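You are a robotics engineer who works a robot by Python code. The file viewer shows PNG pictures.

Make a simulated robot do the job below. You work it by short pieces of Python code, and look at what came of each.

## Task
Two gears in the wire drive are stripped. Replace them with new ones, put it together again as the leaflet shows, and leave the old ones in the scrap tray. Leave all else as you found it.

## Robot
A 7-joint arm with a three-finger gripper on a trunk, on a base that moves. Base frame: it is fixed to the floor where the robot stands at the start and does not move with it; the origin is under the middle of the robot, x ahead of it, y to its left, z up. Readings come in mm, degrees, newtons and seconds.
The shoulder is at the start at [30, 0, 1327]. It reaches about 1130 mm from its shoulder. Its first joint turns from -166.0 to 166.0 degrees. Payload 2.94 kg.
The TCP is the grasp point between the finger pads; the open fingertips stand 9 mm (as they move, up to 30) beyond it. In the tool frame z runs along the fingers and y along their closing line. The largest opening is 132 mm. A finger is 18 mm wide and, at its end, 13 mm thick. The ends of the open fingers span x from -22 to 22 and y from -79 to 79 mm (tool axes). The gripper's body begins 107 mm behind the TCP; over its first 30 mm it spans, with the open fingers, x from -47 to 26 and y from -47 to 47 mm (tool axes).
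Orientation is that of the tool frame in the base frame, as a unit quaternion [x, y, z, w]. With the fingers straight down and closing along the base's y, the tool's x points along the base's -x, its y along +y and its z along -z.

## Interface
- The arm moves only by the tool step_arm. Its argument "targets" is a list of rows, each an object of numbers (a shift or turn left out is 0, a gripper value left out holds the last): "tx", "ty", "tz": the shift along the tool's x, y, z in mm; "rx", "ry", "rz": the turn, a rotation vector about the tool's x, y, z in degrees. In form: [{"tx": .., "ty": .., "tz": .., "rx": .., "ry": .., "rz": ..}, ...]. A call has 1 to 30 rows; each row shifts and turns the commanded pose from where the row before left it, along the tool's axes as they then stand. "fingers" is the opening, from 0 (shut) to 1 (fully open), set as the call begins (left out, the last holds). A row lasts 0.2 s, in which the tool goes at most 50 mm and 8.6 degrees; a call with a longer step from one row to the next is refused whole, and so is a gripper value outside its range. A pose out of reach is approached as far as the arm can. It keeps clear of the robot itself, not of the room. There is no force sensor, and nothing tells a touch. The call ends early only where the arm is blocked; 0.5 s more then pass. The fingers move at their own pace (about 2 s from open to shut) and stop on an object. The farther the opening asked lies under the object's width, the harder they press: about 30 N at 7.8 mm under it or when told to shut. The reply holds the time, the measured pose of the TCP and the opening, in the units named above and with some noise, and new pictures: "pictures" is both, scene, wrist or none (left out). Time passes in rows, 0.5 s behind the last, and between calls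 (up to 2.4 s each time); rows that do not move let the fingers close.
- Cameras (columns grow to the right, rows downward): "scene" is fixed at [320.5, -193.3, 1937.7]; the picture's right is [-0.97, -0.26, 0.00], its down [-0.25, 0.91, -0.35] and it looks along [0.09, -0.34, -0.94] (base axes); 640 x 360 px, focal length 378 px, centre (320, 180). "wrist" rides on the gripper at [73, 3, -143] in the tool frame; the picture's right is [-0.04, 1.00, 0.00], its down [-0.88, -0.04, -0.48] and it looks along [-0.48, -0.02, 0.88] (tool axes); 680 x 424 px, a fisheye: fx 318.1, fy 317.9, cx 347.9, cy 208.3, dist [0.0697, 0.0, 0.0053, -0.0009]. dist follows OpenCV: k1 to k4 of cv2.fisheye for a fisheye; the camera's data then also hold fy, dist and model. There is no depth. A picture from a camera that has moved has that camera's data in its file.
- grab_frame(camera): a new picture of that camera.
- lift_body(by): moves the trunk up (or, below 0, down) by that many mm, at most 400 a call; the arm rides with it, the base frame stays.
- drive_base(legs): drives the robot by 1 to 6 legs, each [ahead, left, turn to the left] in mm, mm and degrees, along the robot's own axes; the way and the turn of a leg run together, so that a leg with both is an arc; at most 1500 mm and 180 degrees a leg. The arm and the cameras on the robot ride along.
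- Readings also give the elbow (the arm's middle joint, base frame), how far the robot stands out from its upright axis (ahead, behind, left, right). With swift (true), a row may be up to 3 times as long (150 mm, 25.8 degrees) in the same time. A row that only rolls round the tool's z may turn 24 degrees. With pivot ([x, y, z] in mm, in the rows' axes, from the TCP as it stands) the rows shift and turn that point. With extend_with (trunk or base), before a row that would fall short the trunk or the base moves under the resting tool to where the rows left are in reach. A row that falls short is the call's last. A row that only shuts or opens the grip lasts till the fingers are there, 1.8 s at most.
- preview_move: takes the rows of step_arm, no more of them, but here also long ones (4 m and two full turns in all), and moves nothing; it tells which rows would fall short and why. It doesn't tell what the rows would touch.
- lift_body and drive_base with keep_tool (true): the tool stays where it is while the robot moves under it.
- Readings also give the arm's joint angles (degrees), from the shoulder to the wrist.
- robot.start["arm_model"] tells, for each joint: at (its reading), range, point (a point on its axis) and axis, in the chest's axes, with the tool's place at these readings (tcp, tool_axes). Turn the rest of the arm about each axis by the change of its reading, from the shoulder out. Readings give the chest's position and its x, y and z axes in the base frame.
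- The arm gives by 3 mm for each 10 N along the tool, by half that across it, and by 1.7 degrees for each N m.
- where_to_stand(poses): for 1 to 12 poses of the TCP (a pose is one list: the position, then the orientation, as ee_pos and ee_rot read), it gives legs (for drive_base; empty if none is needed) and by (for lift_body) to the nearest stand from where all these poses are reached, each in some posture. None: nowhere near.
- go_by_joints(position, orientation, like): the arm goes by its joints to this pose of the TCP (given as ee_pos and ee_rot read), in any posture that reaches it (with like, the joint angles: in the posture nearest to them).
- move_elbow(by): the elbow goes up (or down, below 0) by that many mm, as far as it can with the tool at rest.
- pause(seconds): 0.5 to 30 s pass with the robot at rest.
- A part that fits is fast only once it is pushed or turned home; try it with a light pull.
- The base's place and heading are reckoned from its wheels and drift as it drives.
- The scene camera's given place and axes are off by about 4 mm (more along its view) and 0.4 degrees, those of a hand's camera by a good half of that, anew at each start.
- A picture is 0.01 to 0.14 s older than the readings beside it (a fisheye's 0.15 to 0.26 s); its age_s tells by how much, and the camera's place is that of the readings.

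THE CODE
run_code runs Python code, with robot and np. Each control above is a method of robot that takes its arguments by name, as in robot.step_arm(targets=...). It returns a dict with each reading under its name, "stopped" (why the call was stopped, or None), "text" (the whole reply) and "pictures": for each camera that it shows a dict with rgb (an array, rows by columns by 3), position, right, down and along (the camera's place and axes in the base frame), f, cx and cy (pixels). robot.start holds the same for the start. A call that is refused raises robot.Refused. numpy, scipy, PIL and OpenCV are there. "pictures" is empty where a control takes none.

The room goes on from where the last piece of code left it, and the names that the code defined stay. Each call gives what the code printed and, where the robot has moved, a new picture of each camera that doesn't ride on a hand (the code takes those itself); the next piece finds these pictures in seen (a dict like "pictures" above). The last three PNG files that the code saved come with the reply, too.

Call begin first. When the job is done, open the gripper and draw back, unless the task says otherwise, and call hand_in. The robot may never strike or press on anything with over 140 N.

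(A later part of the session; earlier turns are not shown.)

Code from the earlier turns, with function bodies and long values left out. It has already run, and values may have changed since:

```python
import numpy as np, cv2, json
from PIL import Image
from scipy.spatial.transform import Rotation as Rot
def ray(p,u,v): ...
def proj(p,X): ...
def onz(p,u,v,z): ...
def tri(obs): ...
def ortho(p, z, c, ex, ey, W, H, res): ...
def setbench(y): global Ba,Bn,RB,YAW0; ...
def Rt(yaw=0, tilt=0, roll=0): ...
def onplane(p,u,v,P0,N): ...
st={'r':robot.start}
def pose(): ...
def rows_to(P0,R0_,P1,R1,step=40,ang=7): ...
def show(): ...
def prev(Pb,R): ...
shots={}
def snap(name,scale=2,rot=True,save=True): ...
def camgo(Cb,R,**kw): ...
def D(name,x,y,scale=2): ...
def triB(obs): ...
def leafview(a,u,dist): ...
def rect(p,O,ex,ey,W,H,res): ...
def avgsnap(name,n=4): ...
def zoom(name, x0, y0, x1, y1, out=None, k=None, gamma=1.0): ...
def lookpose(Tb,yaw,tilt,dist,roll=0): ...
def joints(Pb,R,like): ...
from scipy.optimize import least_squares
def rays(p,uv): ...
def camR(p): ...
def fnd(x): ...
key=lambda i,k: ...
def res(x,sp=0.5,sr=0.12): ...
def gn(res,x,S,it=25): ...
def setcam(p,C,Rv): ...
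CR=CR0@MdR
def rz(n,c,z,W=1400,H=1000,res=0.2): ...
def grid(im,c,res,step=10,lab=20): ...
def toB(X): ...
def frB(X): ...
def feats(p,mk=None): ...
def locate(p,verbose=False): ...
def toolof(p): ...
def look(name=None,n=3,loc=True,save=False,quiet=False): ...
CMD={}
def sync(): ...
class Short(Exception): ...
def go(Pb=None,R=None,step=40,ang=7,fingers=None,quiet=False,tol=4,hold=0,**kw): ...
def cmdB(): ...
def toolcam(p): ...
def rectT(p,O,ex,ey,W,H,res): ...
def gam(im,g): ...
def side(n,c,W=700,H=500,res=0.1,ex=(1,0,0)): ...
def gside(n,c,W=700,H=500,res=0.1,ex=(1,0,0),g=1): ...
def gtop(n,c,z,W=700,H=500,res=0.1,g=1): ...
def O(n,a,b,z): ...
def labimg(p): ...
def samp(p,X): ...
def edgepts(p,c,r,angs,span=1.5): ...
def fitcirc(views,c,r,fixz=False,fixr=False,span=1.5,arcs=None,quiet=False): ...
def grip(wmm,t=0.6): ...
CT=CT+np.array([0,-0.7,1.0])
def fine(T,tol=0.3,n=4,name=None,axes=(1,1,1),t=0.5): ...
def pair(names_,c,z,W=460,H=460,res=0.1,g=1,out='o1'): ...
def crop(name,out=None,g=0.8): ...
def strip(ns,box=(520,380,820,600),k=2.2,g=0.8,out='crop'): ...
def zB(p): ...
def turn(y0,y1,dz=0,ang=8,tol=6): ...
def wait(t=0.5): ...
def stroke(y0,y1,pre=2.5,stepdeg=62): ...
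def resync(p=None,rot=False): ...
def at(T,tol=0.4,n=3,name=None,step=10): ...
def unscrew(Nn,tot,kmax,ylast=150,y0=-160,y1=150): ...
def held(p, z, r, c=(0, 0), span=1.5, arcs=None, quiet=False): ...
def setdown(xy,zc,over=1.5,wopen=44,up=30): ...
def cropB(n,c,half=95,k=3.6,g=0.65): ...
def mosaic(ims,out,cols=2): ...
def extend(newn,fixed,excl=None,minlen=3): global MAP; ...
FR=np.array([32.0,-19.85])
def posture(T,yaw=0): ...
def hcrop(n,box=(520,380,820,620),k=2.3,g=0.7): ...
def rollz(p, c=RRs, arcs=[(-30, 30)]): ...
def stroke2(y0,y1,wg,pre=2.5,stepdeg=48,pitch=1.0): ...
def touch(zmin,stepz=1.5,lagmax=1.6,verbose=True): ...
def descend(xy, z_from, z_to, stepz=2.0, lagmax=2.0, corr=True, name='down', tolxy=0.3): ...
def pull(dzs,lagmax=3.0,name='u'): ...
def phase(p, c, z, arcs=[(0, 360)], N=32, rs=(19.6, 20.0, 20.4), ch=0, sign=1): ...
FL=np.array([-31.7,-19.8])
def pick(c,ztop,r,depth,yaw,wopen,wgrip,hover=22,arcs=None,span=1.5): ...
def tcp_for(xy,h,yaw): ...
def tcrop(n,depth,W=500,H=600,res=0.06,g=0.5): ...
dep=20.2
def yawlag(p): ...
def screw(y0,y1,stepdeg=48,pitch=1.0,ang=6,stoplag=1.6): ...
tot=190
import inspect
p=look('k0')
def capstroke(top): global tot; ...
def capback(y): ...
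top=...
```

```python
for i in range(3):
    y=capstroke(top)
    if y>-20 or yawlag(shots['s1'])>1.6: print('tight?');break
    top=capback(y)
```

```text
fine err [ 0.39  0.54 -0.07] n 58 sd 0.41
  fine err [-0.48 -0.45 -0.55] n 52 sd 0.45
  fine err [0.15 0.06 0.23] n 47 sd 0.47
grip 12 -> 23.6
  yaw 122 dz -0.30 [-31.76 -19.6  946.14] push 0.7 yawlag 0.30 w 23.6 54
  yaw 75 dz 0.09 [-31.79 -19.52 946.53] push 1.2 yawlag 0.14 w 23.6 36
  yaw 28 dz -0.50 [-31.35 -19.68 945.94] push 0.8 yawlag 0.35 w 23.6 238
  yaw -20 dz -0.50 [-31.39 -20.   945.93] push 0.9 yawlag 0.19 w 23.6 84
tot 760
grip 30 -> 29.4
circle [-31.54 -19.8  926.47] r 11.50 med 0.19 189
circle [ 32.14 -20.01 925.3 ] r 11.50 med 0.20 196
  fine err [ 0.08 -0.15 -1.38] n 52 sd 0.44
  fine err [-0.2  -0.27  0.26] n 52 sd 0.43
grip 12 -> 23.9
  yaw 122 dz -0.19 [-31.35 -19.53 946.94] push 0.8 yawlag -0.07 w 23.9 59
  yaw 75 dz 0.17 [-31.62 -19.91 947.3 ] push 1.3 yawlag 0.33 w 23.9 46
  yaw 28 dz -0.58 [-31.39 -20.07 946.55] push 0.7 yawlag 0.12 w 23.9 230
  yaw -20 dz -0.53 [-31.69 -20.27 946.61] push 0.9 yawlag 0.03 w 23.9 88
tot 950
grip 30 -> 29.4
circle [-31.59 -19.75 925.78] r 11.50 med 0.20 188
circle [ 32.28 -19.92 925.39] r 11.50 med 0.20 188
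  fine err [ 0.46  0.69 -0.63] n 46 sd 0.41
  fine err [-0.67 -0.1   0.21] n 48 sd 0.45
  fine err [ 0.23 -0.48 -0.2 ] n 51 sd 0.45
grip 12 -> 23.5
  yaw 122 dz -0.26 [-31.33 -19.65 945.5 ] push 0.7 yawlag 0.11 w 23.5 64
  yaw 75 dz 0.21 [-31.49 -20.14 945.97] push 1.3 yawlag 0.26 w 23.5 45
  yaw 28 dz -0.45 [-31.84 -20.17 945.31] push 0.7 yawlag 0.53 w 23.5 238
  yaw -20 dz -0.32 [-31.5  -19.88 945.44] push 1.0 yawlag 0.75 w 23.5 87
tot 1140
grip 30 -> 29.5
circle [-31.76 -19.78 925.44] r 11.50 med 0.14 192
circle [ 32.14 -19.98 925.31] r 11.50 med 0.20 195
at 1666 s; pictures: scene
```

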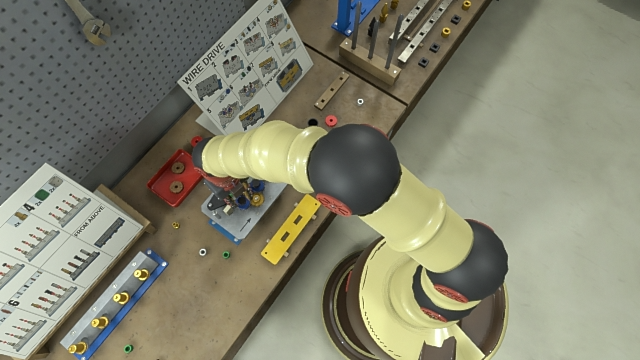

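```python
at([*FL,946.0],tol=0.4,step=5)
w=grip(12)
p=look('g',n=2);CMD['P']=p['tool'][0].copy()
c=cmdB();c[:2]=0.5*(c[:2]+FL);c[2]-=0.5;go(c,step=1.5,quiet=True);wait()
p=look('t0',n=2)
y=170
for i in range(1,7):
    turn(y,y-12,ang=3);y-=12;wait();p=look('t%d'%i,n=2,quiet=True)
    P,Rn=pose();er=Rot.from_matrix(Rn@CMD['R'].T).as_rotvec(degrees=True)@RB
    print(y,'yawlag %.2f'%yawlag(p),'enc',er,toB(p['tool'][0]),st['r']['width'],p.get('nin'))
    if yawlag(p)>2: break
strip(['t0','t2','t4','t%d'%i],box=(540,420,820,640),k=2.4,g=0.6)
```

```text
fine err [ 0.69  0.19 -1.27] n 49 sd 0.44
  fine err [ 0.1  -0.1  -0.02] n 49 sd 0.46
grip 12 -> 23.5
look g tool [-31.35 -19.62 946.59] -cmd [0.45 0.09 0.57] [-0.38  0.05  0.2 ] n 69 55 sd 0.44
look t0 tool [-31.19 -19.71 946.55] -cmd [0.33 0.   0.46] [-0.36  0.02  0.17] n 66 54 sd 0.40
158 yawlag 1.02 enc [-0.11  0.    1.06] [-31.87 -19.86 946.37] 23.5 42
146 yawlag 0.76 enc [-0.09  0.24  0.74] [-31.33 -19.66 946.18] 23.5 37
134 yawlag 0.74 enc [0.27 0.17 0.73] [-31.46 -19.89 945.97] 23.5 34
122 yawlag 0.96 enc [0.18 0.18 0.99] [-31.68 -19.79 945.75] 23.5 68
110 yawlag 0.89 enc [0.05 0.1  0.9 ] [-31.39 -19.87 945.57] 23.5 32
98 yawlag 0.84 enc [0.06 0.1  0.72] [-31.62 -19.41 945.71] 23.5 28
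at 1681 s; pictures: scene, crop.png
```

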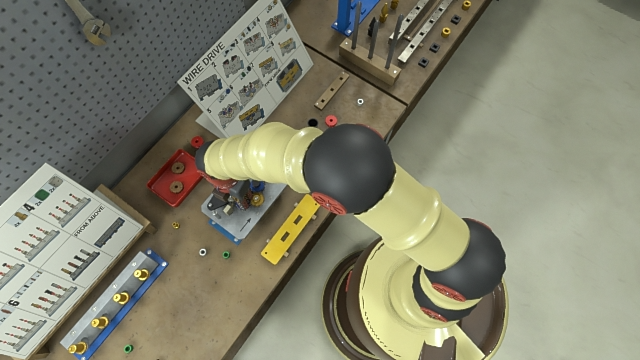

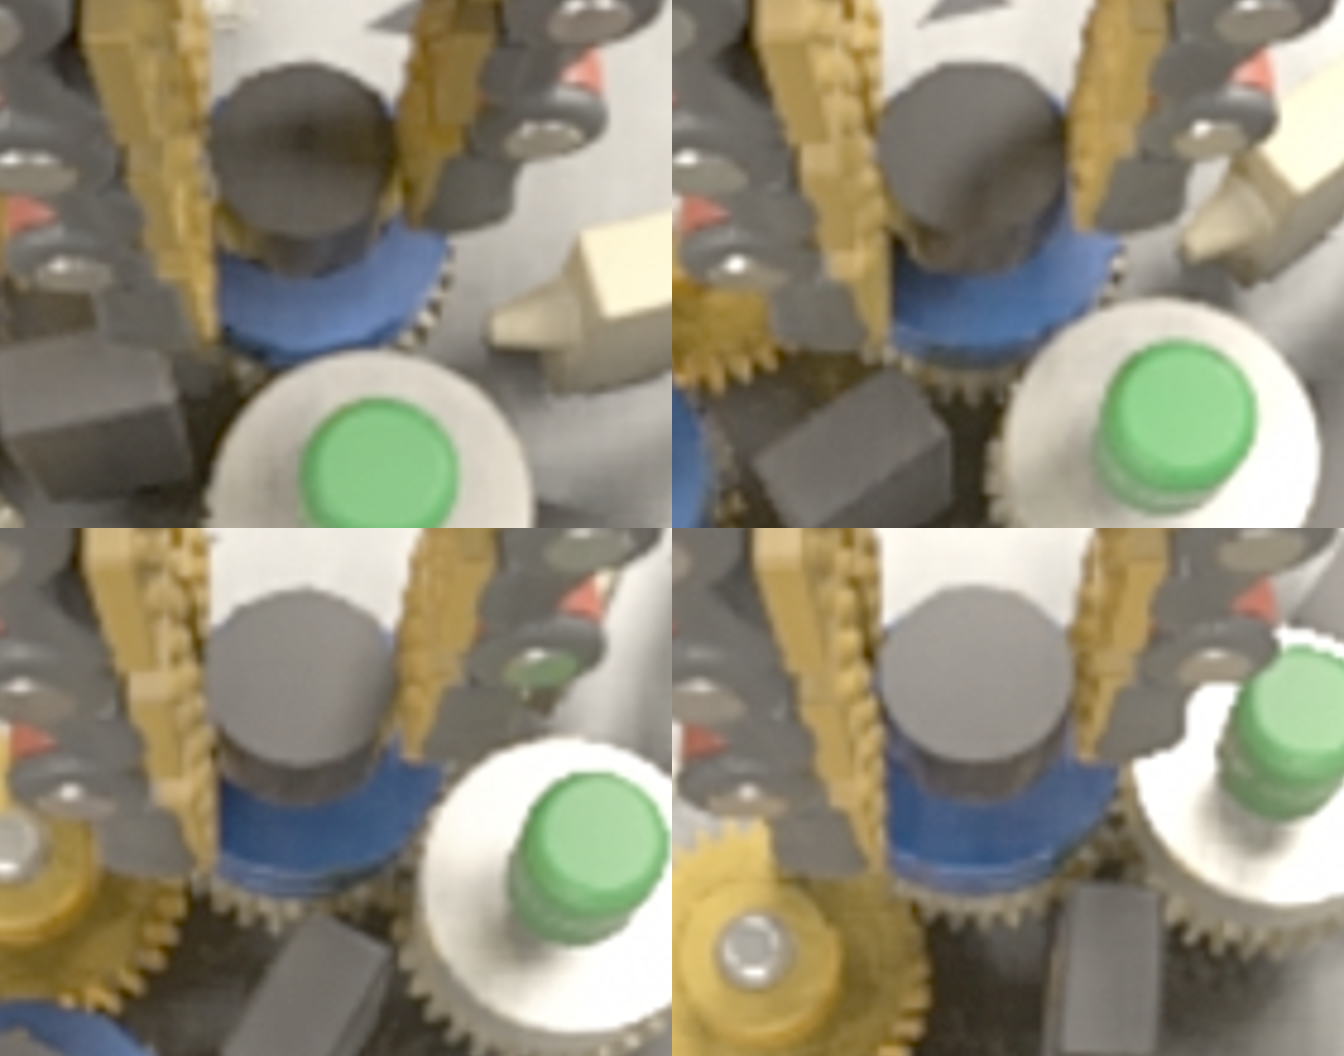

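```python
turn(98,99,ang=2);resync()
ok,b0=pull([1.5,3.0],lagmax=3.5)
go(b0,step=1.5,quiet=True,tol=6);wait()
grip(30)
go(cmdB()+[0,0,14],step=5,quiet=True);wait();look('m0',n=3)
turn(99,40);wait();look('m1',n=3)
turn(40,-20);wait();look('m2',n=3)
c,r=fitcirc(['m0','m1','m2'],[*FL,925.3],11.5,fixr=True)
c,r=fitcirc(['m0','m1','m2'],[*FR,925.3],11.5,fixr=True)
go([0,-10,1010],Rt(0),step=15);grip(72);wait();look('f0',n=3,save=True)
```

```text
look None tool [-31.68 -19.36 945.82] -cmd [-0.16  0.35 -0.27] [0.01 0.03 0.11] n 50 37 sd 0.36
look u0 tool [-31.63 -19.42 945.95] -cmd [ 0.05 -0.07  0.13] [ 0.01 -0.02  0.09] n 49 33 sd 0.38
  moved [-0.14 -0.2  -0.12] lag 1.6 23.5
  moved [-0.11 -0.22 -0.2 ] lag 3.2 23.5
grip 30 -> 30.0
look m0 tool [-32.36 -20.21 960.31] -cmd [-0.73 -0.79  0.36] [-0.28  0.38  0.14] n 52 36 sd 0.45
look m1 tool [-32.25 -20.4  959.46] -cmd [-0.62 -0.98 -0.49] [-0.15  0.14  0.4 ] n 213 191 sd 0.29
look m2 tool [-32.47 -20.68 959.9 ] -cmd [-0.84 -1.26 -0.05] [-0.36  0.13  0.37] n 143 115 sd 0.24
circle [-31.97 -19.87 925.39] r 11.50 med 0.19 194
circle [ 31.76 -20.   925.33] r 11.50 med 0.10 189
go [  -0.  -10. 1010.] err [ 0.94 -0.43 -0.8 ] [0.07 0.25 0.28] w 30.0 j [0.4, 45.4, 3.0] t 1694.1
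grip 72 -> 71.7
look f0 tool [  -0.51  -11.   1009.06] -cmd [-0.51 -1.   -0.94] [-0.1   0.16  0.32] n 277 247 sd 0.19
at 1696 s; pictures: scene, f0.png
```

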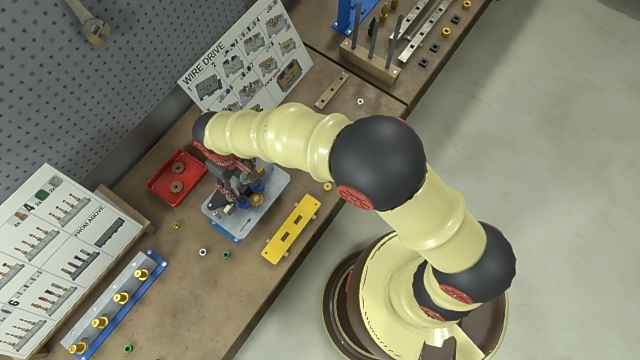

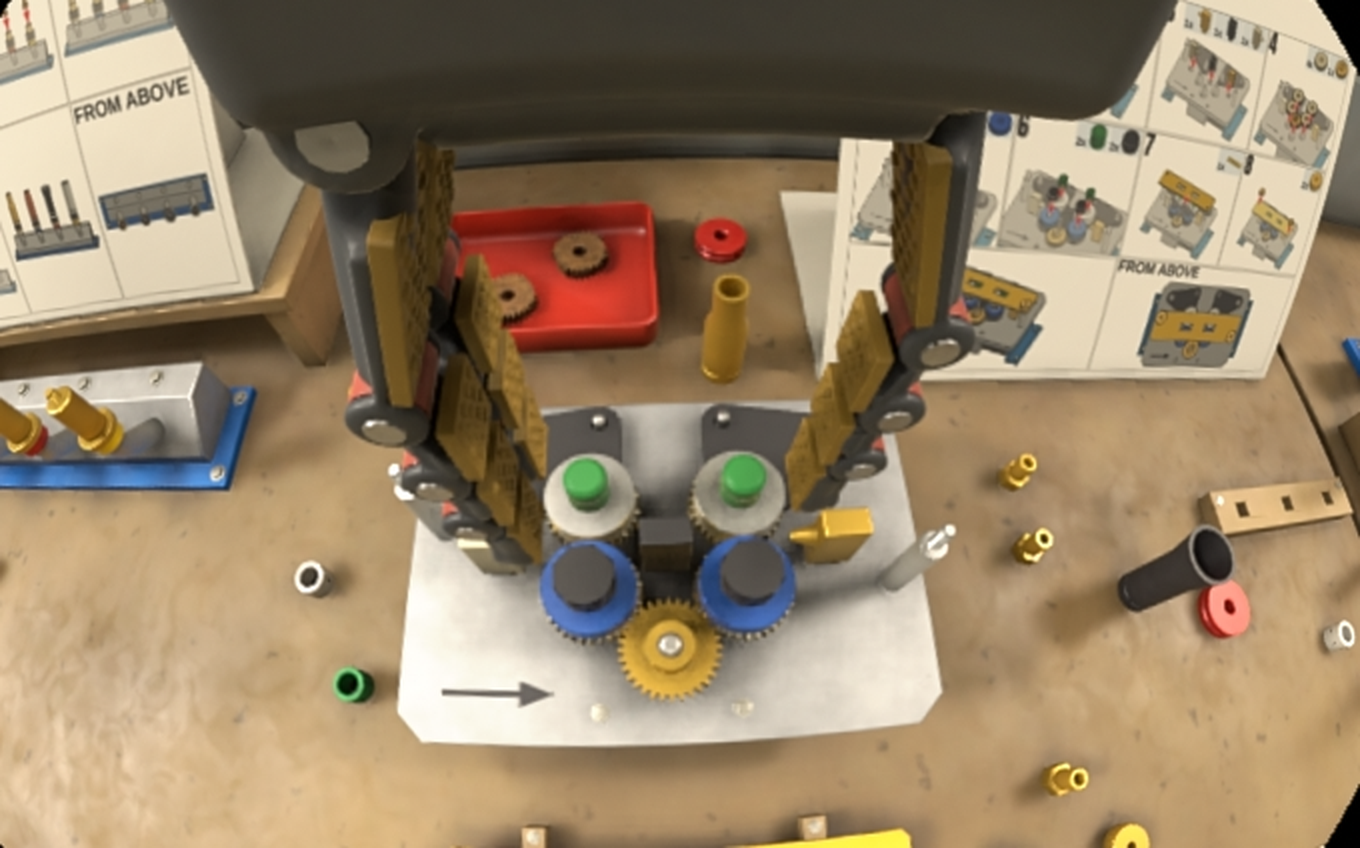

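```python
print([(k,np.round(toB(v['tool'][0]),0).tolist()) for k,v in shots.items() if 'tool' in v][:90])
```

```text
[('p4', [280.0, -161.0, 890.0]), ('_', [-1.0, -11.0, 1009.0]), ('n0', [106.0, -31.0, 994.0]), ('n1', [105.0, -50.0, 985.0]), ('n2', [104.0, -16.0, 1000.0]), ('n3', [104.0, -16.0, 966.0]), ('n4', [104.0, -16.0, 964.0]), ('n5', [104.0, -16.0, 964.0]), ('n6', [104.0, -16.0, 964.0]), ('u30', [104.0, -16.0, 964.0]), ('u60', [104.0, -16.0, 964.0]), ('u90', [104.0, -15.0, 965.0]), ('u120', [104.0, -16.0, 964.0]), ('u150', [104.0, -16.0, 964.0]), ('m0', [-32.0, -20.0, 960.0]), ('m1', [-32.0, -20.0, 959.0]), ('a', [-274.0, -133.0, 879.0]), ('b', [-31.0, -20.0, 960.0]), ('m2', [-32.0, -21.0, 960.0]), ('m3', [105.0, -50.0, 986.0]), ('_h', [-274.0, -133.0, 879.0]), ('down', [-31.0, -19.0, 948.0]), ('rel', [336.0, -165.0, 832.0]), ('c', [324.0, 55.0, 999.0]), ('h0', [-2.0, -165.0, 960.0]), ('h1', [-2.0, -164.0, 959.0]), ('k0', [-32.0, -20.0, 946.0]), ('k1', [41.0, 0.0, 999.0]), ('k2', [-40.0, 1.0, 999.0]), ('cov0', [-0.0, -0.0, 952.0]), ('cov1', [-1.0, 0.0, 956.0]), ('cov2', [-0.0, 0.0, 971.0]), ('q0', [1.0, -44.0, 989.0]), ('q1', [0.0, -2.0, 973.0]), ('q2', [20.0, -10.0, 970.0]), ('q3', [30.0, 0.0, 972.0]), ('q4', [26.0, 26.0, 969.0]), ('q5', [-0.0, 39.0, 970.0]), ('q6', [-1.0, 0.0, 971.0]), ('q7', [-20.0, -11.0, 970.0]), ('q8', [-29.0, 0.0, 972.0]), ('q9', [-24.0, 25.0, 970.0]), ('q10', [-1.0, 40.0, 970.0]), ('q11', [1.0, 0.0, 972.0]), ('q12', [-2.0, -46.0, 967.0]), ('g0', [32.0, 20.0, 939.0]), ('g1', [32.0, 20.0, 939.0]), ('g2', [33.0, 20.0, 943.0]), ('g3', [33.0, 19.0, 939.0]), ('g4', [35.0, 19.0, 943.0]), ('g5', [35.0, 17.0, 948.0]), ('y-130', [32.0, 20.0, 946.0]), ('y-100', [33.0, 19.0, 946.0]), ('y-70', [32.0, 20.0, 946.0]), ('y-40', [33.0, 19.0, 946.0]), ('y-10',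 [33.0, 20.0, 946.0]), ('y20', [33.0, 20.0, 946.0]), ('t0', [-31.0, -20.0, 947.0]), ('t1', [-32.0, -20.0, 946.0]), ('t2', [-31.0, -20.0, 946.0]), ('y35', [-32.0, -20.0, 946.0]), ('y50', [-32.0, -20.0, 946.0]), ('y65', [-32.0, -20.0, 946.0]), ('y80', [-32.0, -20.0, 947.0]), ('y95', [-32.0, -20.0, 946.0]), ('y110', [-32.0, -20.0, 946.0]), ('y125', [-31.0, -20.0, 946.0]), ('y145', [-31.0, -20.0, 946.0]), ('y165', [-32.0, -20.0, 946.0]), ('s0', [-31.0, -19.0, 946.0]), ('s1', [-32.0, -20.0, 945.0]), ('s2', [440.0, -3.0, 933.0]), ('s3', [335.0, 50.0, 930.0]), ('s4', [401.0, 9.0, 939.0]), ('s5', [380.0, -9.0, 1001.0]), ('u0', [-32.0, -19.0, 946.0]), ('u1', [-32.0, -20.0, 946.0]), ('u2', [1.0, -1.0, 941.0]), ('u3', [2.0, -0.0, 944.0]), ('r1', [1.0, -0.0, 964.0]), ('r2', [1.0, -52.0, 966.0]), ('r3', [-1.0, 1.0, 962.0]), ('r4', [-18.0, -1.0, 966.0]), ('r5', [20.0, -1.0, 966.0]), ('r6', [-1.0, -40.0, 965.0]), ('l0', [-220.0, -149.0, 960.0]), ('l1', [-324.0, -114.0, 921.0]), ('l2', [-330.0, -125.0, 891.0]), ('l3', [-300.0, -131.0, 901.0]), ('l4', [-300.0, -120.0, 901.0])]
at 1696 s; pictures: none, as the robot has not moved
```

```python
def yawof(p):
    best=min(np.arange(-180,181,1.),key=lambda y:np.linalg.norm(Rot.from_matrix(p['tool'][1]@Rt(y).T).as_rotvec()))
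    return best
for k in ['q0','q1','q6','q12','q11']: print(k,toB(shots[k]['tool'][0]),yawof(shots[k]),shots[k]['width'],Rot.from_matrix(shots[k]['tool'][1]@Rt(yawof(shots[k])).T).as_rotvec(degrees=True))
q=shots['q0']
grip(q['width'])
go(toB(q['tool'][0]),q['tool'][1],step=15);wait();look('Q0',n=3)
q=shots['q1']
go(toB(q['tool'][0]),q['tool'][1],step=15);wait();look('Q1',n=3)
strip(['q0','Q0','q1','Q1'],box=(380,300,980,760),k=1.3)
```

```text
q0 [  0.53 -44.08 988.51] 0.0 132.0 [-0.18 -0.18  0.01]
q1 [  0.23  -2.17 973.03] 0.0 132.0 [ 9.95 26.02 -0.34]
q6 [ -1.04   0.38 970.98] 90.0 132.0 [-26.25  10.2   -0.28]
q12 [ -1.82 -46.19 967.07] 0.0 132.0 [ -5.47 -14.18   0.02]
q11 [  0.66   0.49 972.42] -90.0 132.0 [ 26.14 -10.35  -0.23]
grip 132.0 -> 131.7
go [  0.53 -44.08 988.51] err [ 0.72  0.05 -0.31] [-0.37  0.19  0.27] w 131.7 j [0.3, 41.4, 3.4] t 1699.5
look Q0 tool [  0.07 -44.55 987.86] -cmd [-0.45 -0.48 -0.65] [-0.5   0.23  0.34] n 296 265 sd 0.17
go [  0.23  -2.17 973.03] err [-0.1   0.32 -2.33] [-0.46  0.33  0.12] w 131.7 j [1.8, 77.0, 2.2] t 1702.1
look Q1 tool [ -1.04  -2.3  971.97] -cmd [-1.27 -0.12 -1.06] [-0.26  0.36  0.2 ] n 206 179 sd 0.19
at 1703 s; pictures: scene, crop.png
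```

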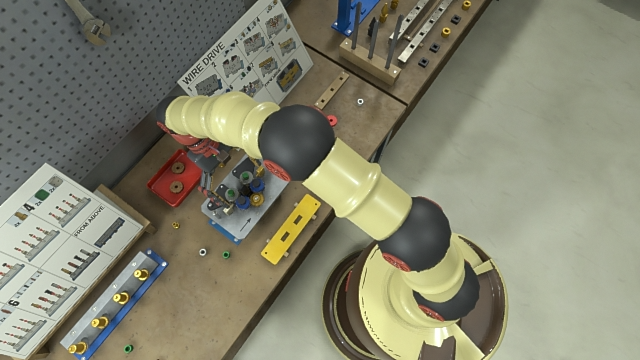

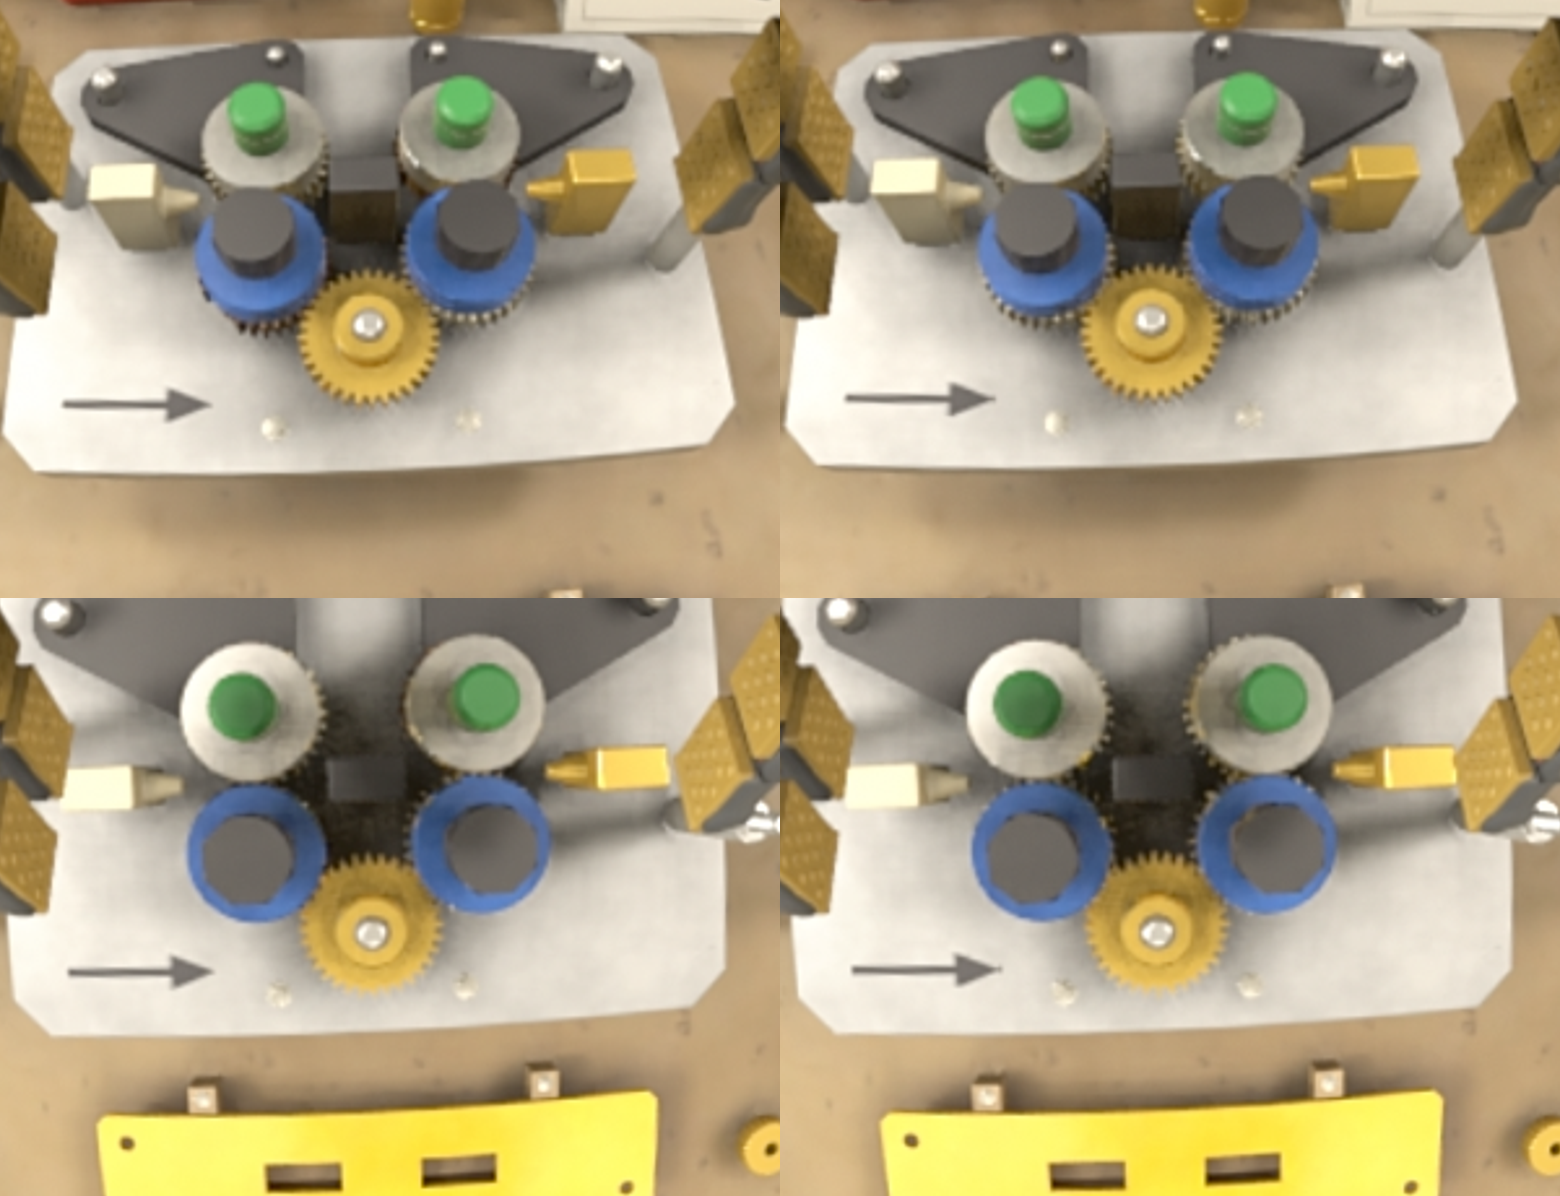

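```python
go([0,-60,1020],Rt(0),step=20);grip(72)
go([0.5,-162.5,1000],Rt(0),step=25);wait();look('cv0',n=3)
go([0.5,-162.5,930],Rt(-90),step=25);wait();look('cv1',n=3,save=True)
Image.fromarray(gtop('cv0',[0,-162.5],818,W=1300,H=450,res=0.2)).save('a.png')
Image.fromarray(gtop('cv1',[0,-162.5],818,W=1300,H=450,res=0.2)).save('b.png')
```

```text
go [  -0.  -60. 1020.] err [ 0.62 -1.72 -0.3 ] [-0.02  0.11  0.28] w 131.7 j [0.2, 43.9, 3.7] t 1704.7
grip 72 -> 72.0
go [   0.5 -162.5 1000. ] err [-0.4  -0.46 -2.2 ] [-0.11 -0.02  0.39] w 72.0 j [0.1, 36.9, 4.9] t 1708.8
look cv0 tool [  -0.14 -163.44  999.37] -cmd [-0.64 -0.94 -0.63] [-0.18 -0.    0.31] n 113 100 sd 0.35
go [   0.5 -162.5  930. ] err [-0.53 -0.4  -1.7 ] [-0.16 -0.03  0.12] w 72.0 j [0.0, 27.4, 95.0] t 1712.2
look cv1 tool [   0.09 -162.79  929.58] -cmd [-0.41 -0.29 -0.42] [-0.13 -0.1   0.27] n 216 188 sd 0.29
at 1713 s; pictures: scene, cv1.png, a.png, b.png
```

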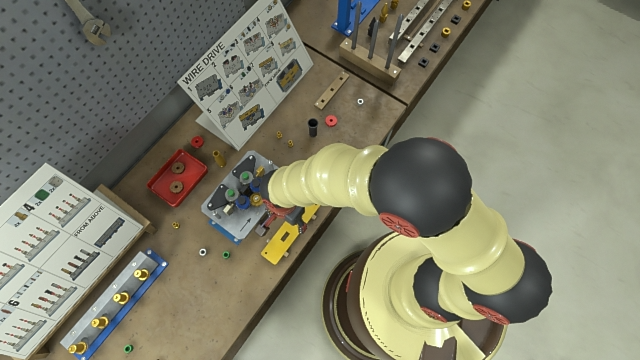

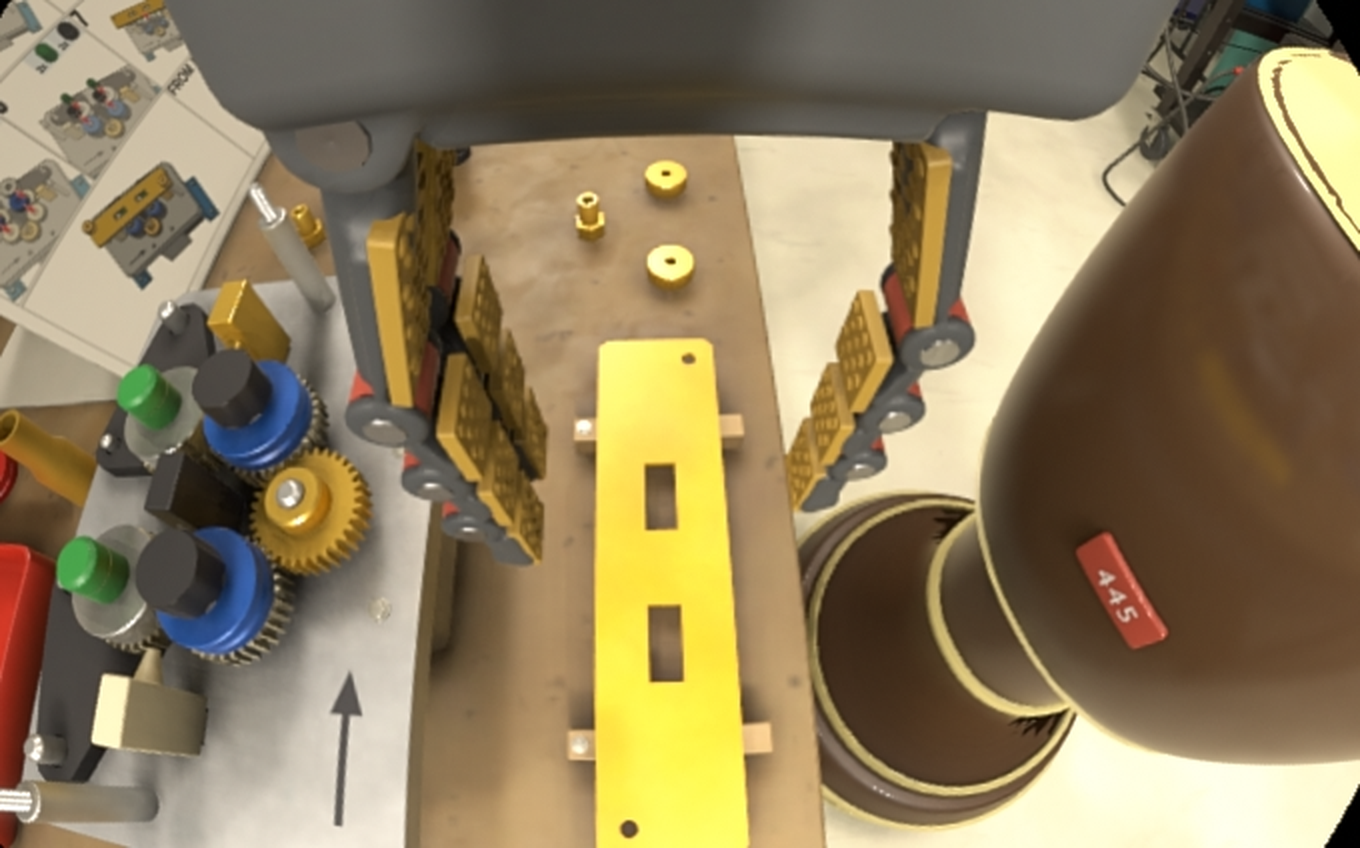

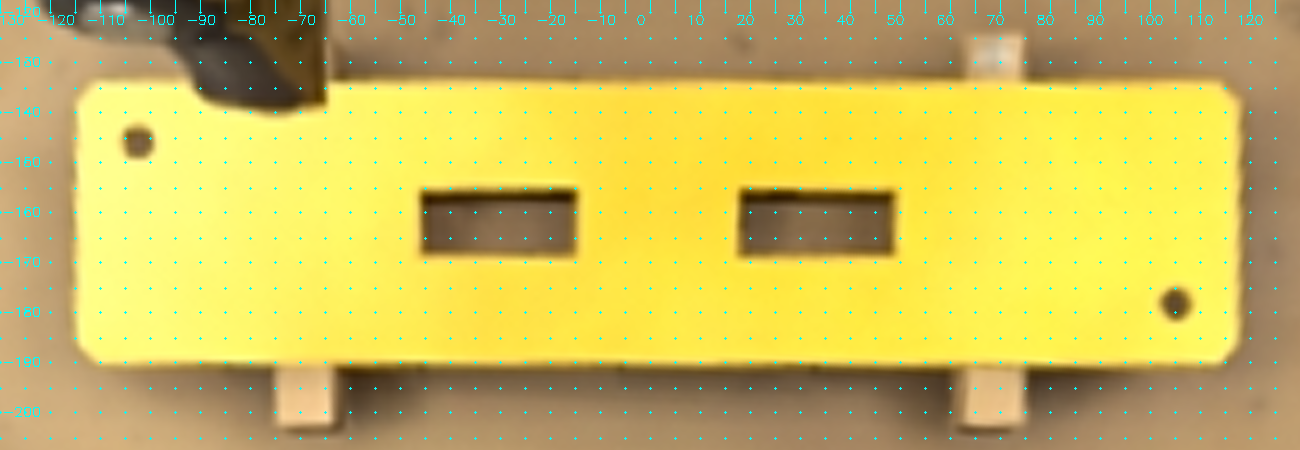

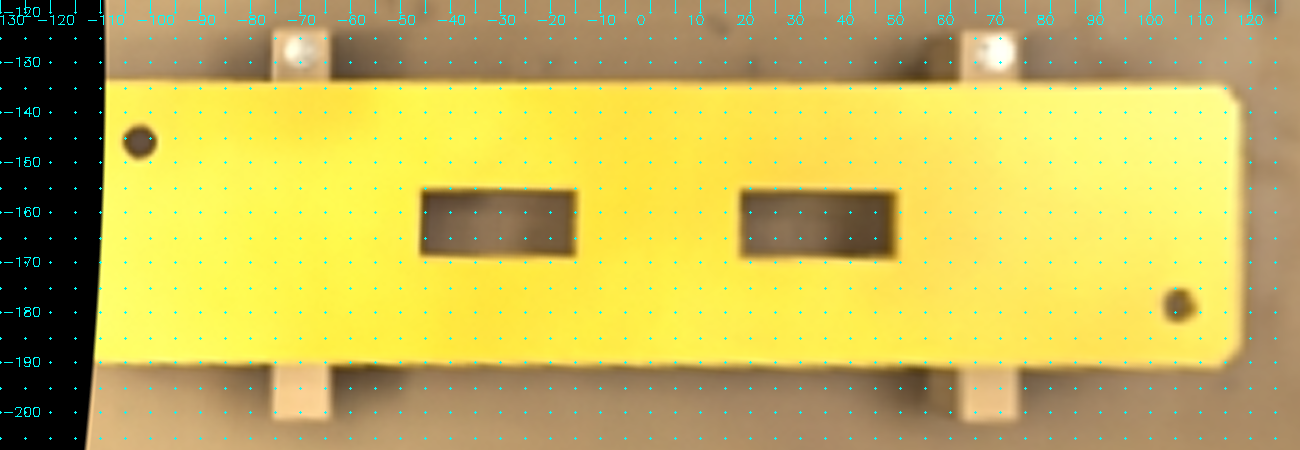

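```python
h1,r1=fitcirc(['cv0','cv1'],[-102.3,-146,818],3.2)
h2,r2=fitcirc(['cv0','cv1'],[105.4,-178.5,818],3.2)
cc=(h1+h2)/2;print(cc)
go([cc[0],cc[1],865],step=15);wait();look('cv2',n=2)
p=at([cc[0]-0.2,cc[1],839.2],tol=0.45,step=5,name='cv3')
w=grip(44);p=look('cv4',n=3,save=True)
strip(['cov0','cv4'],box=(380,0,1000,848),k=1.1)
```

```text
circle [-102.28 -145.92  817.67] r 3.11 med 0.17 146
circle [ 104.52 -178.44  819.54] r 2.97 med 0.20 146
[   1.12 -162.18  818.6 ]
go [   1.12 -162.18  865.  ] err [-0.3   0.14 -0.7 ] [-0.16 -0.03  0.38] w 72.0 j [0.1, 19.8, 94.8] t 1714.2
look cv2 tool [  -0.42 -163.14  867.46] -cmd [-1.54 -0.96  2.46] [-0.4  -0.08  0.35] n 110 83 sd 0.42
  fine err [ 0.21  2.42 -2.28] n 44 sd 0.45
  fine err [ 0.17 -0.99  1.36] n 32 sd 0.46
  fine err [ 0.39 -0.65 -0.91] n 41 sd 0.43
grip 44 -> 55.5
look cv4 tool [   0.21 -162.5   840.11] -cmd [-0.32 -0.97  0.01] [-0.61 -0.26  0.33] n 56 34 sd 0.45
at 1720 s; pictures: scene, cv4.png, crop.png
```

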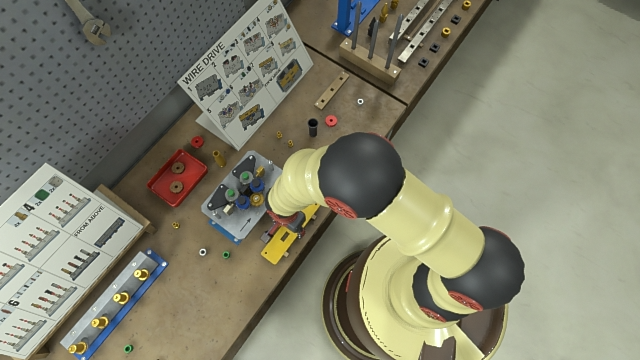

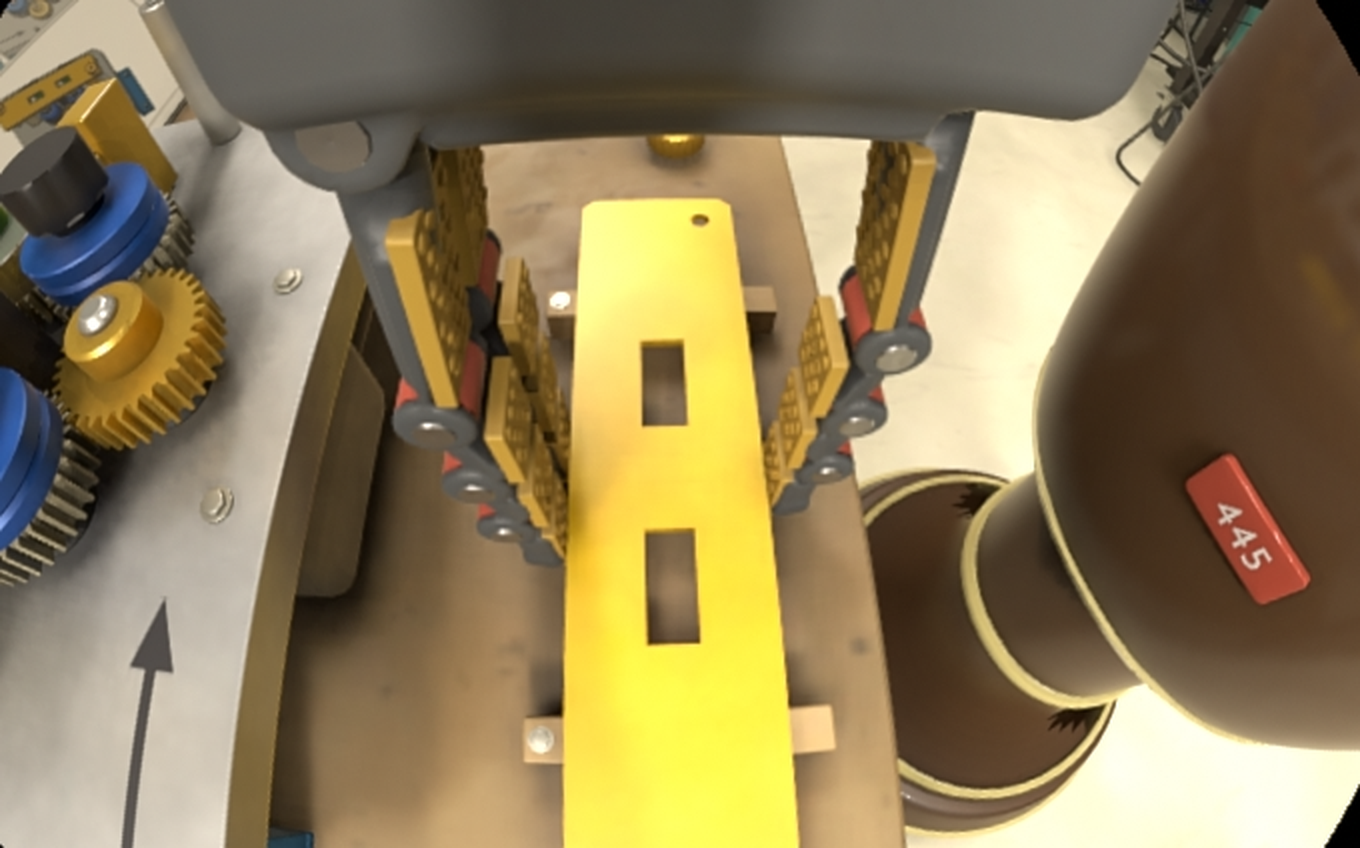

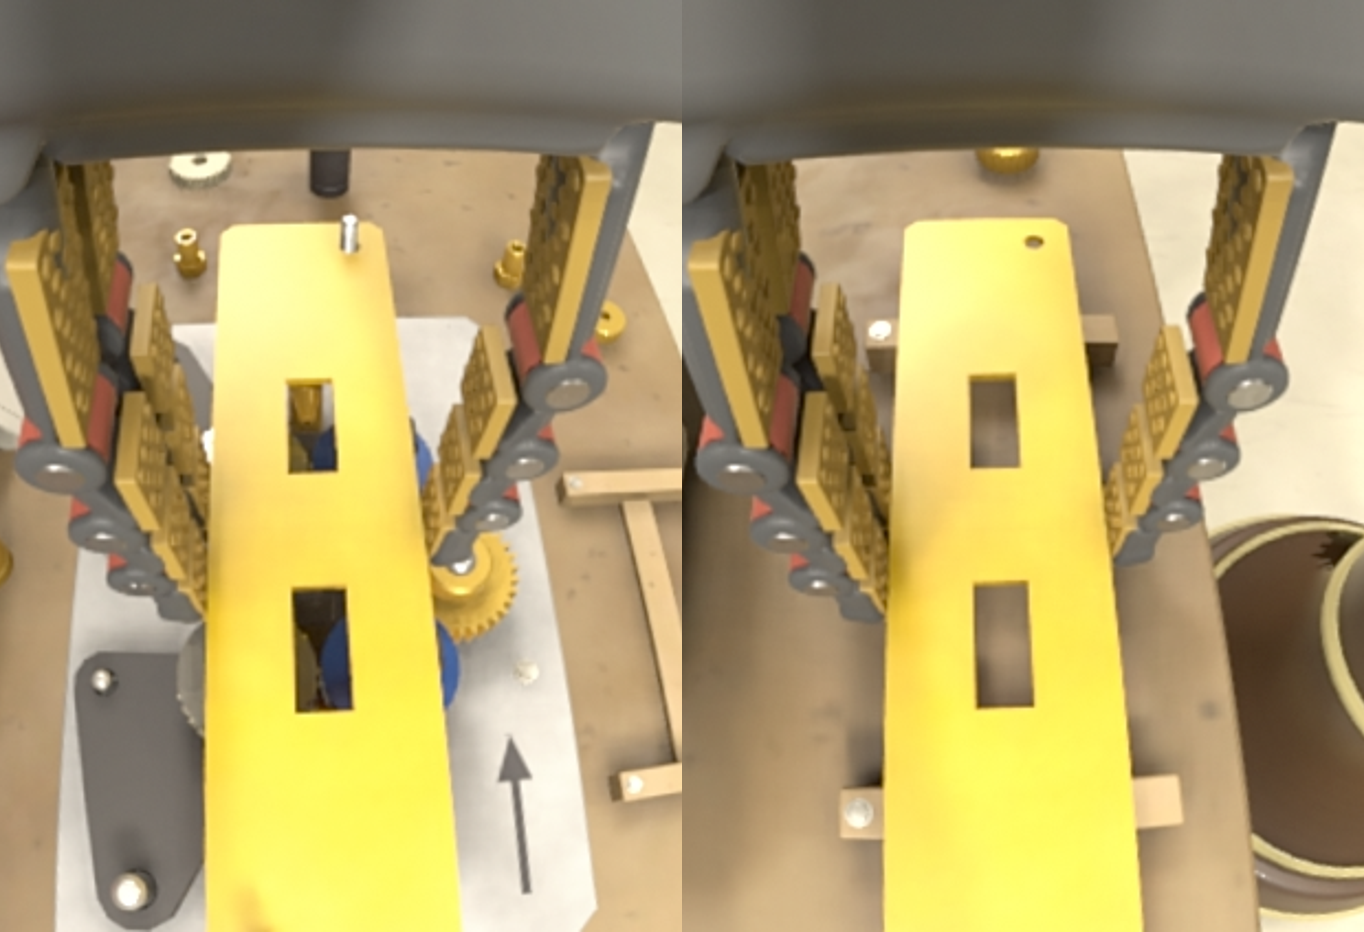

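```python
go(cmdB()+[0,0,25],step=8,quiet=True);go([0.5,-162.5,1010],step=25);go([0,0,1010],step=20);wait();p=look('cv5',n=3)
go([0,0,985],step=10);wait();p=look('cv6',n=4)
def inhand(n):
    p=shots[n];q=dict(p);Rm=Rt(-90);P=frB([0,0,952.5]);setcam(q,P+Rm@CT,Rm@CR);q.pop('lab',None);shots['_'+n]=q;return '_'+n
mosaic([gtop(inhand(n),[30,0],931.6,W=1400,H=460,res=0.14) for n in ['cov0','cov2','cv6']],'a',cols=1)
```

```text
go [   0.5 -162.5 1010. ] err [ 1.74 -0.18 -4.  ] [-0.22 -0.12  0.38] w 55.5 j [0.0, 38.5, 94.8] t 1723.4
go [   0.    0. 1010.] err [-0.89  0.54 -3.4 ] [-0.12  0.22  0.28] w 55.5 j [0.4, 46.4, 93.1] t 1725.8
look cv5 tool [  -0.83    0.68 1007.03] -cmd [-0.83  0.68 -2.97] [-0.22  0.24  0.29] n 84 69 sd 0.51
go [  0.   0. 985.] err [-0.04  0.55 -3.4 ] [-0.28  0.2   0.28] w 55.5 j [0.4, 43.8, 93.0] t 1727.4
look cv6 tool [ -0.46   0.11 982.23] -cmd [-0.46  0.11 -2.77] [-0.16  0.21  0.3 ] n 106 83 sd 0.39
at 1728 s; pictures: scene, a.png
```

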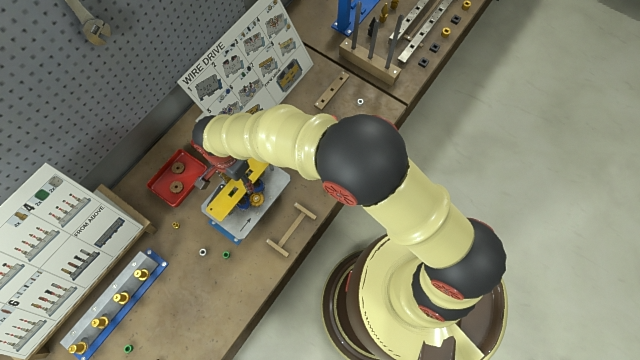

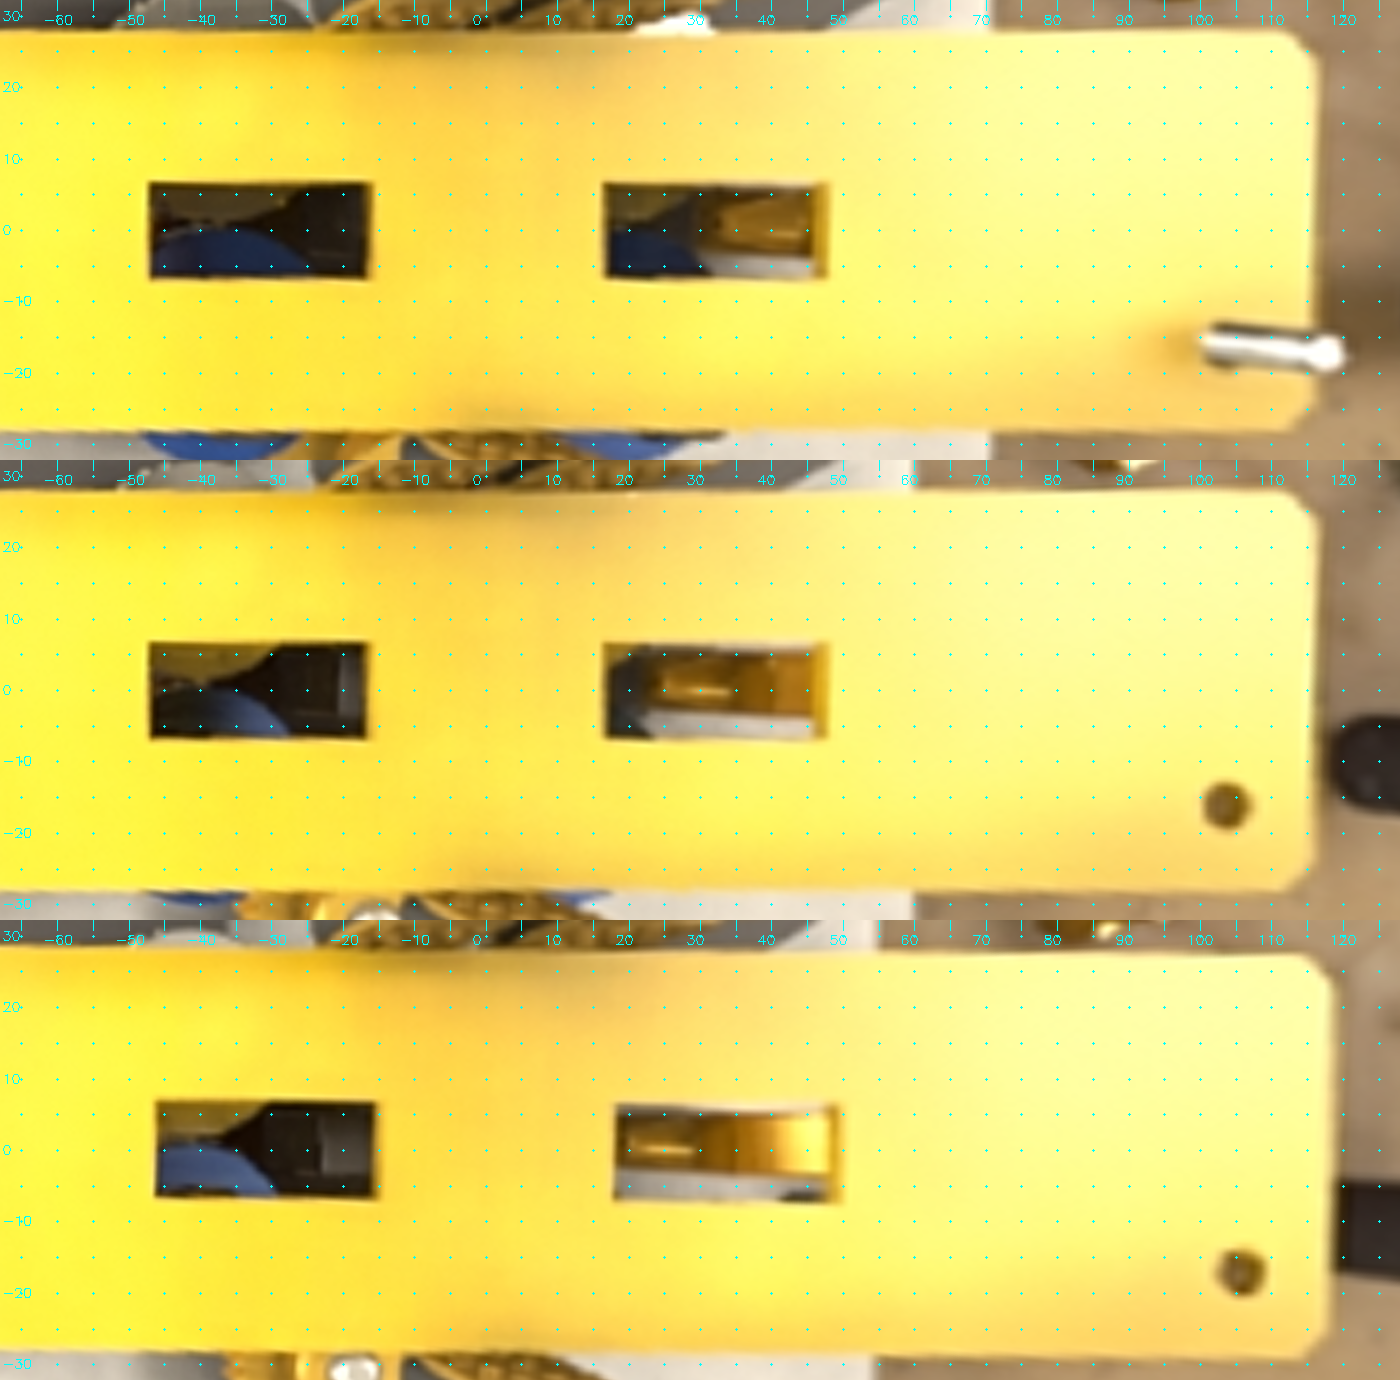

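```python
from scipy.ndimage import gaussian_filter1d
def cov_edges():
    E=[]
    def seg(p0,p1,nrm,step=1.5):
        p0=np.array(p0,float);p1=np.array(p1,float);n=int(np.linalg.norm(p1-p0)/step)
        for t in np.linspace(0,1,n): E.append((*(p0+(p1-p0)*t),*nrm))
    for s in (1,-1):
        seg((-100,28*s),(-30,28*s),(0,s),3);seg((40,28*s),(108,28*s),(0,s),3)
        seg((-45,6.7*s),(-19,6.7*s),(0,-s));seg((19,6.7*s),(44,6.7*s),(0,-s))
    seg((116.2,-8),(116.2,20),(1,0),1)
    seg((-47.2,-5),(-47.2,5),(1,0),0.5);seg((16.4,-5),(16.4,5),(1,0),0.5)
    return np.array(E)
CE=cov_edges()
def covfit(n,x0=np.zeros(6),z=931.6,off=None,ret=False):
    p=shots[n];cb=toB(p['position']);x=np.array(x0,float)
    E=CE.copy()
    if off is not None: E[:,:2]+=E[:,2:]*off[:,None]
    for it,span in enumerate((3,1.5,1.2)):
        R=Rot.from_rotvec(x[3:],degrees=True).as_matrix();O=np.array([0,0,z])+x[:3]
        s=np.arange(-span-0.4,span+0.41,0.1)
        L=np.concatenate([E[:,None,:2]+E[:,None,2:]*s[None,:,None],np.zeros((len(E),len(s),1))],-1)
        X=L@R.T+O;v=samp(p,X)
        # yellow-ness falls when leaving the top face
        y=v[...,0]*0.2+v[...,1]*0.8-0.3*v[...,2]
        g=gaussian_filter1d(y[:,:-8]-y[:,8:],1.5,axis=1);k=g.argmax(1);ok=(k>0)&(k<g.shape[1]-1)&(g.max(1)>8)
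        Y=X[:,4:-4][np.arange(len(E)),k];d=Y-cb
        def f(x,full=False):
            R=Rot.from_rotvec(x[3:],degrees=True).as_matrix();O=np.array([0,0,z])+x[:3]
            c=(cb-O)@R;dd=d@R;Q=c+dd*(-c[2]/dd[:,2])[:,None]
            r=((Q[:,:2]-E[:,:2])*E[:,2:]).sum(1)
            return r if full else np.concatenate([r[ok],0.02*x[3:5]])
        so=least_squares(f,x,loss='cauchy',f_scale=0.15);x=so.x
    print(n,'cover',x,'med %.2f'%np.median(np.abs(so.fun)),ok.sum())
    return x
xs={n:covfit(inhand(n)) for n in ['cov0','cov2','cv5','cv6','cv4']}
for n in ['cov2','cv5','cv6']: fitcirc(['_'+n],[104.5,-16.5,931.6+xs[n][2]-104*np.radians(xs[n][4])],3.2,fixz=True,span=2.5)
covfit('cov0')
```

```text
_cov0 cover [ 0.32 -0.18 -0.42 -7.17 -0.98 -0.28] med 0.07 69
_cov2 cover [ 0.6  -0.12 -1.06 -2.39 -2.41 -0.12] med 0.06 49
_cv5 cover [ 0.67 -0.1   1.58  0.6  -0.12 -0.61] med 0.00 43
_cv6 cover [ 0.86 -0.12  1.38  1.21 -0.17 -0.55] med 0.02 48
_cv4 cover [ 1.64  0.28 -1.32  3.7  -4.38 -0.99] med 0.07 36
circle [100.01 -15.74 934.92] r 3.11 med 0.07 74
circle [103.84 -16.82 933.4 ] r 3.22 med 0.11 74
circle [104.   -16.9  933.28] r 3.12 med 0.11 74
cov0 cover [ 0.24 -0.47 -0.81 -7.24 -1.58 -0.44] med 0.08 69
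at 1728 s; pictures: none, as the robot has not moved
```

```python
src=inspect.getsource(covfit).replace("y=v[...,0]*0.2+v[...,1]*0.8-0.3*v[...,2]","y=v[...,0]+0.5*v[...,2]").replace("g.max(1)>8","g.max(1)>3")
exec(src)
xs={n:covfit(inhand(n)) for n in ['cov0','cov2','cv5','cv6','cv4']}
for n in ['cov2','cv5','cv6']: fitcirc(['_'+n],[104.5,-16.5,931.6+xs[n][2]-104*np.radians(xs[n][4])],3.2,fixz=True,span=2.5)
covfit('cov0')
```

```text
_cov0 cover [-0.   -0.19  0.39  1.93  0.42 -0.06] med 0.10 223
_cov2 cover [ 0.01 -0.18  0.51  1.94  0.48 -0.08] med 0.10 221
_cv5 cover [ 0.67 -0.03  1.71 -0.54  0.03 -0.43] med 0.10 223
_cv6 cover [ 0.69 -0.05  1.79 -0.42  0.06 -0.43] med 0.10 222
_cv4 cover [ 0.64 -0.05  1.88 -0.45  0.09 -0.44] med 0.10 224
circle [103.93 -16.2  931.24] r 3.18 med 0.10 74
circle [104.   -16.86 933.26] r 3.21 med 0.11 74
circle [104.   -16.9  933.28] r 3.12 med 0.11 74
cov0 cover [-0.2  -0.46  0.37  1.8   0.35 -0.15] med 0.10 223
at 1728 s; pictures: none, as the robot has not moved
```

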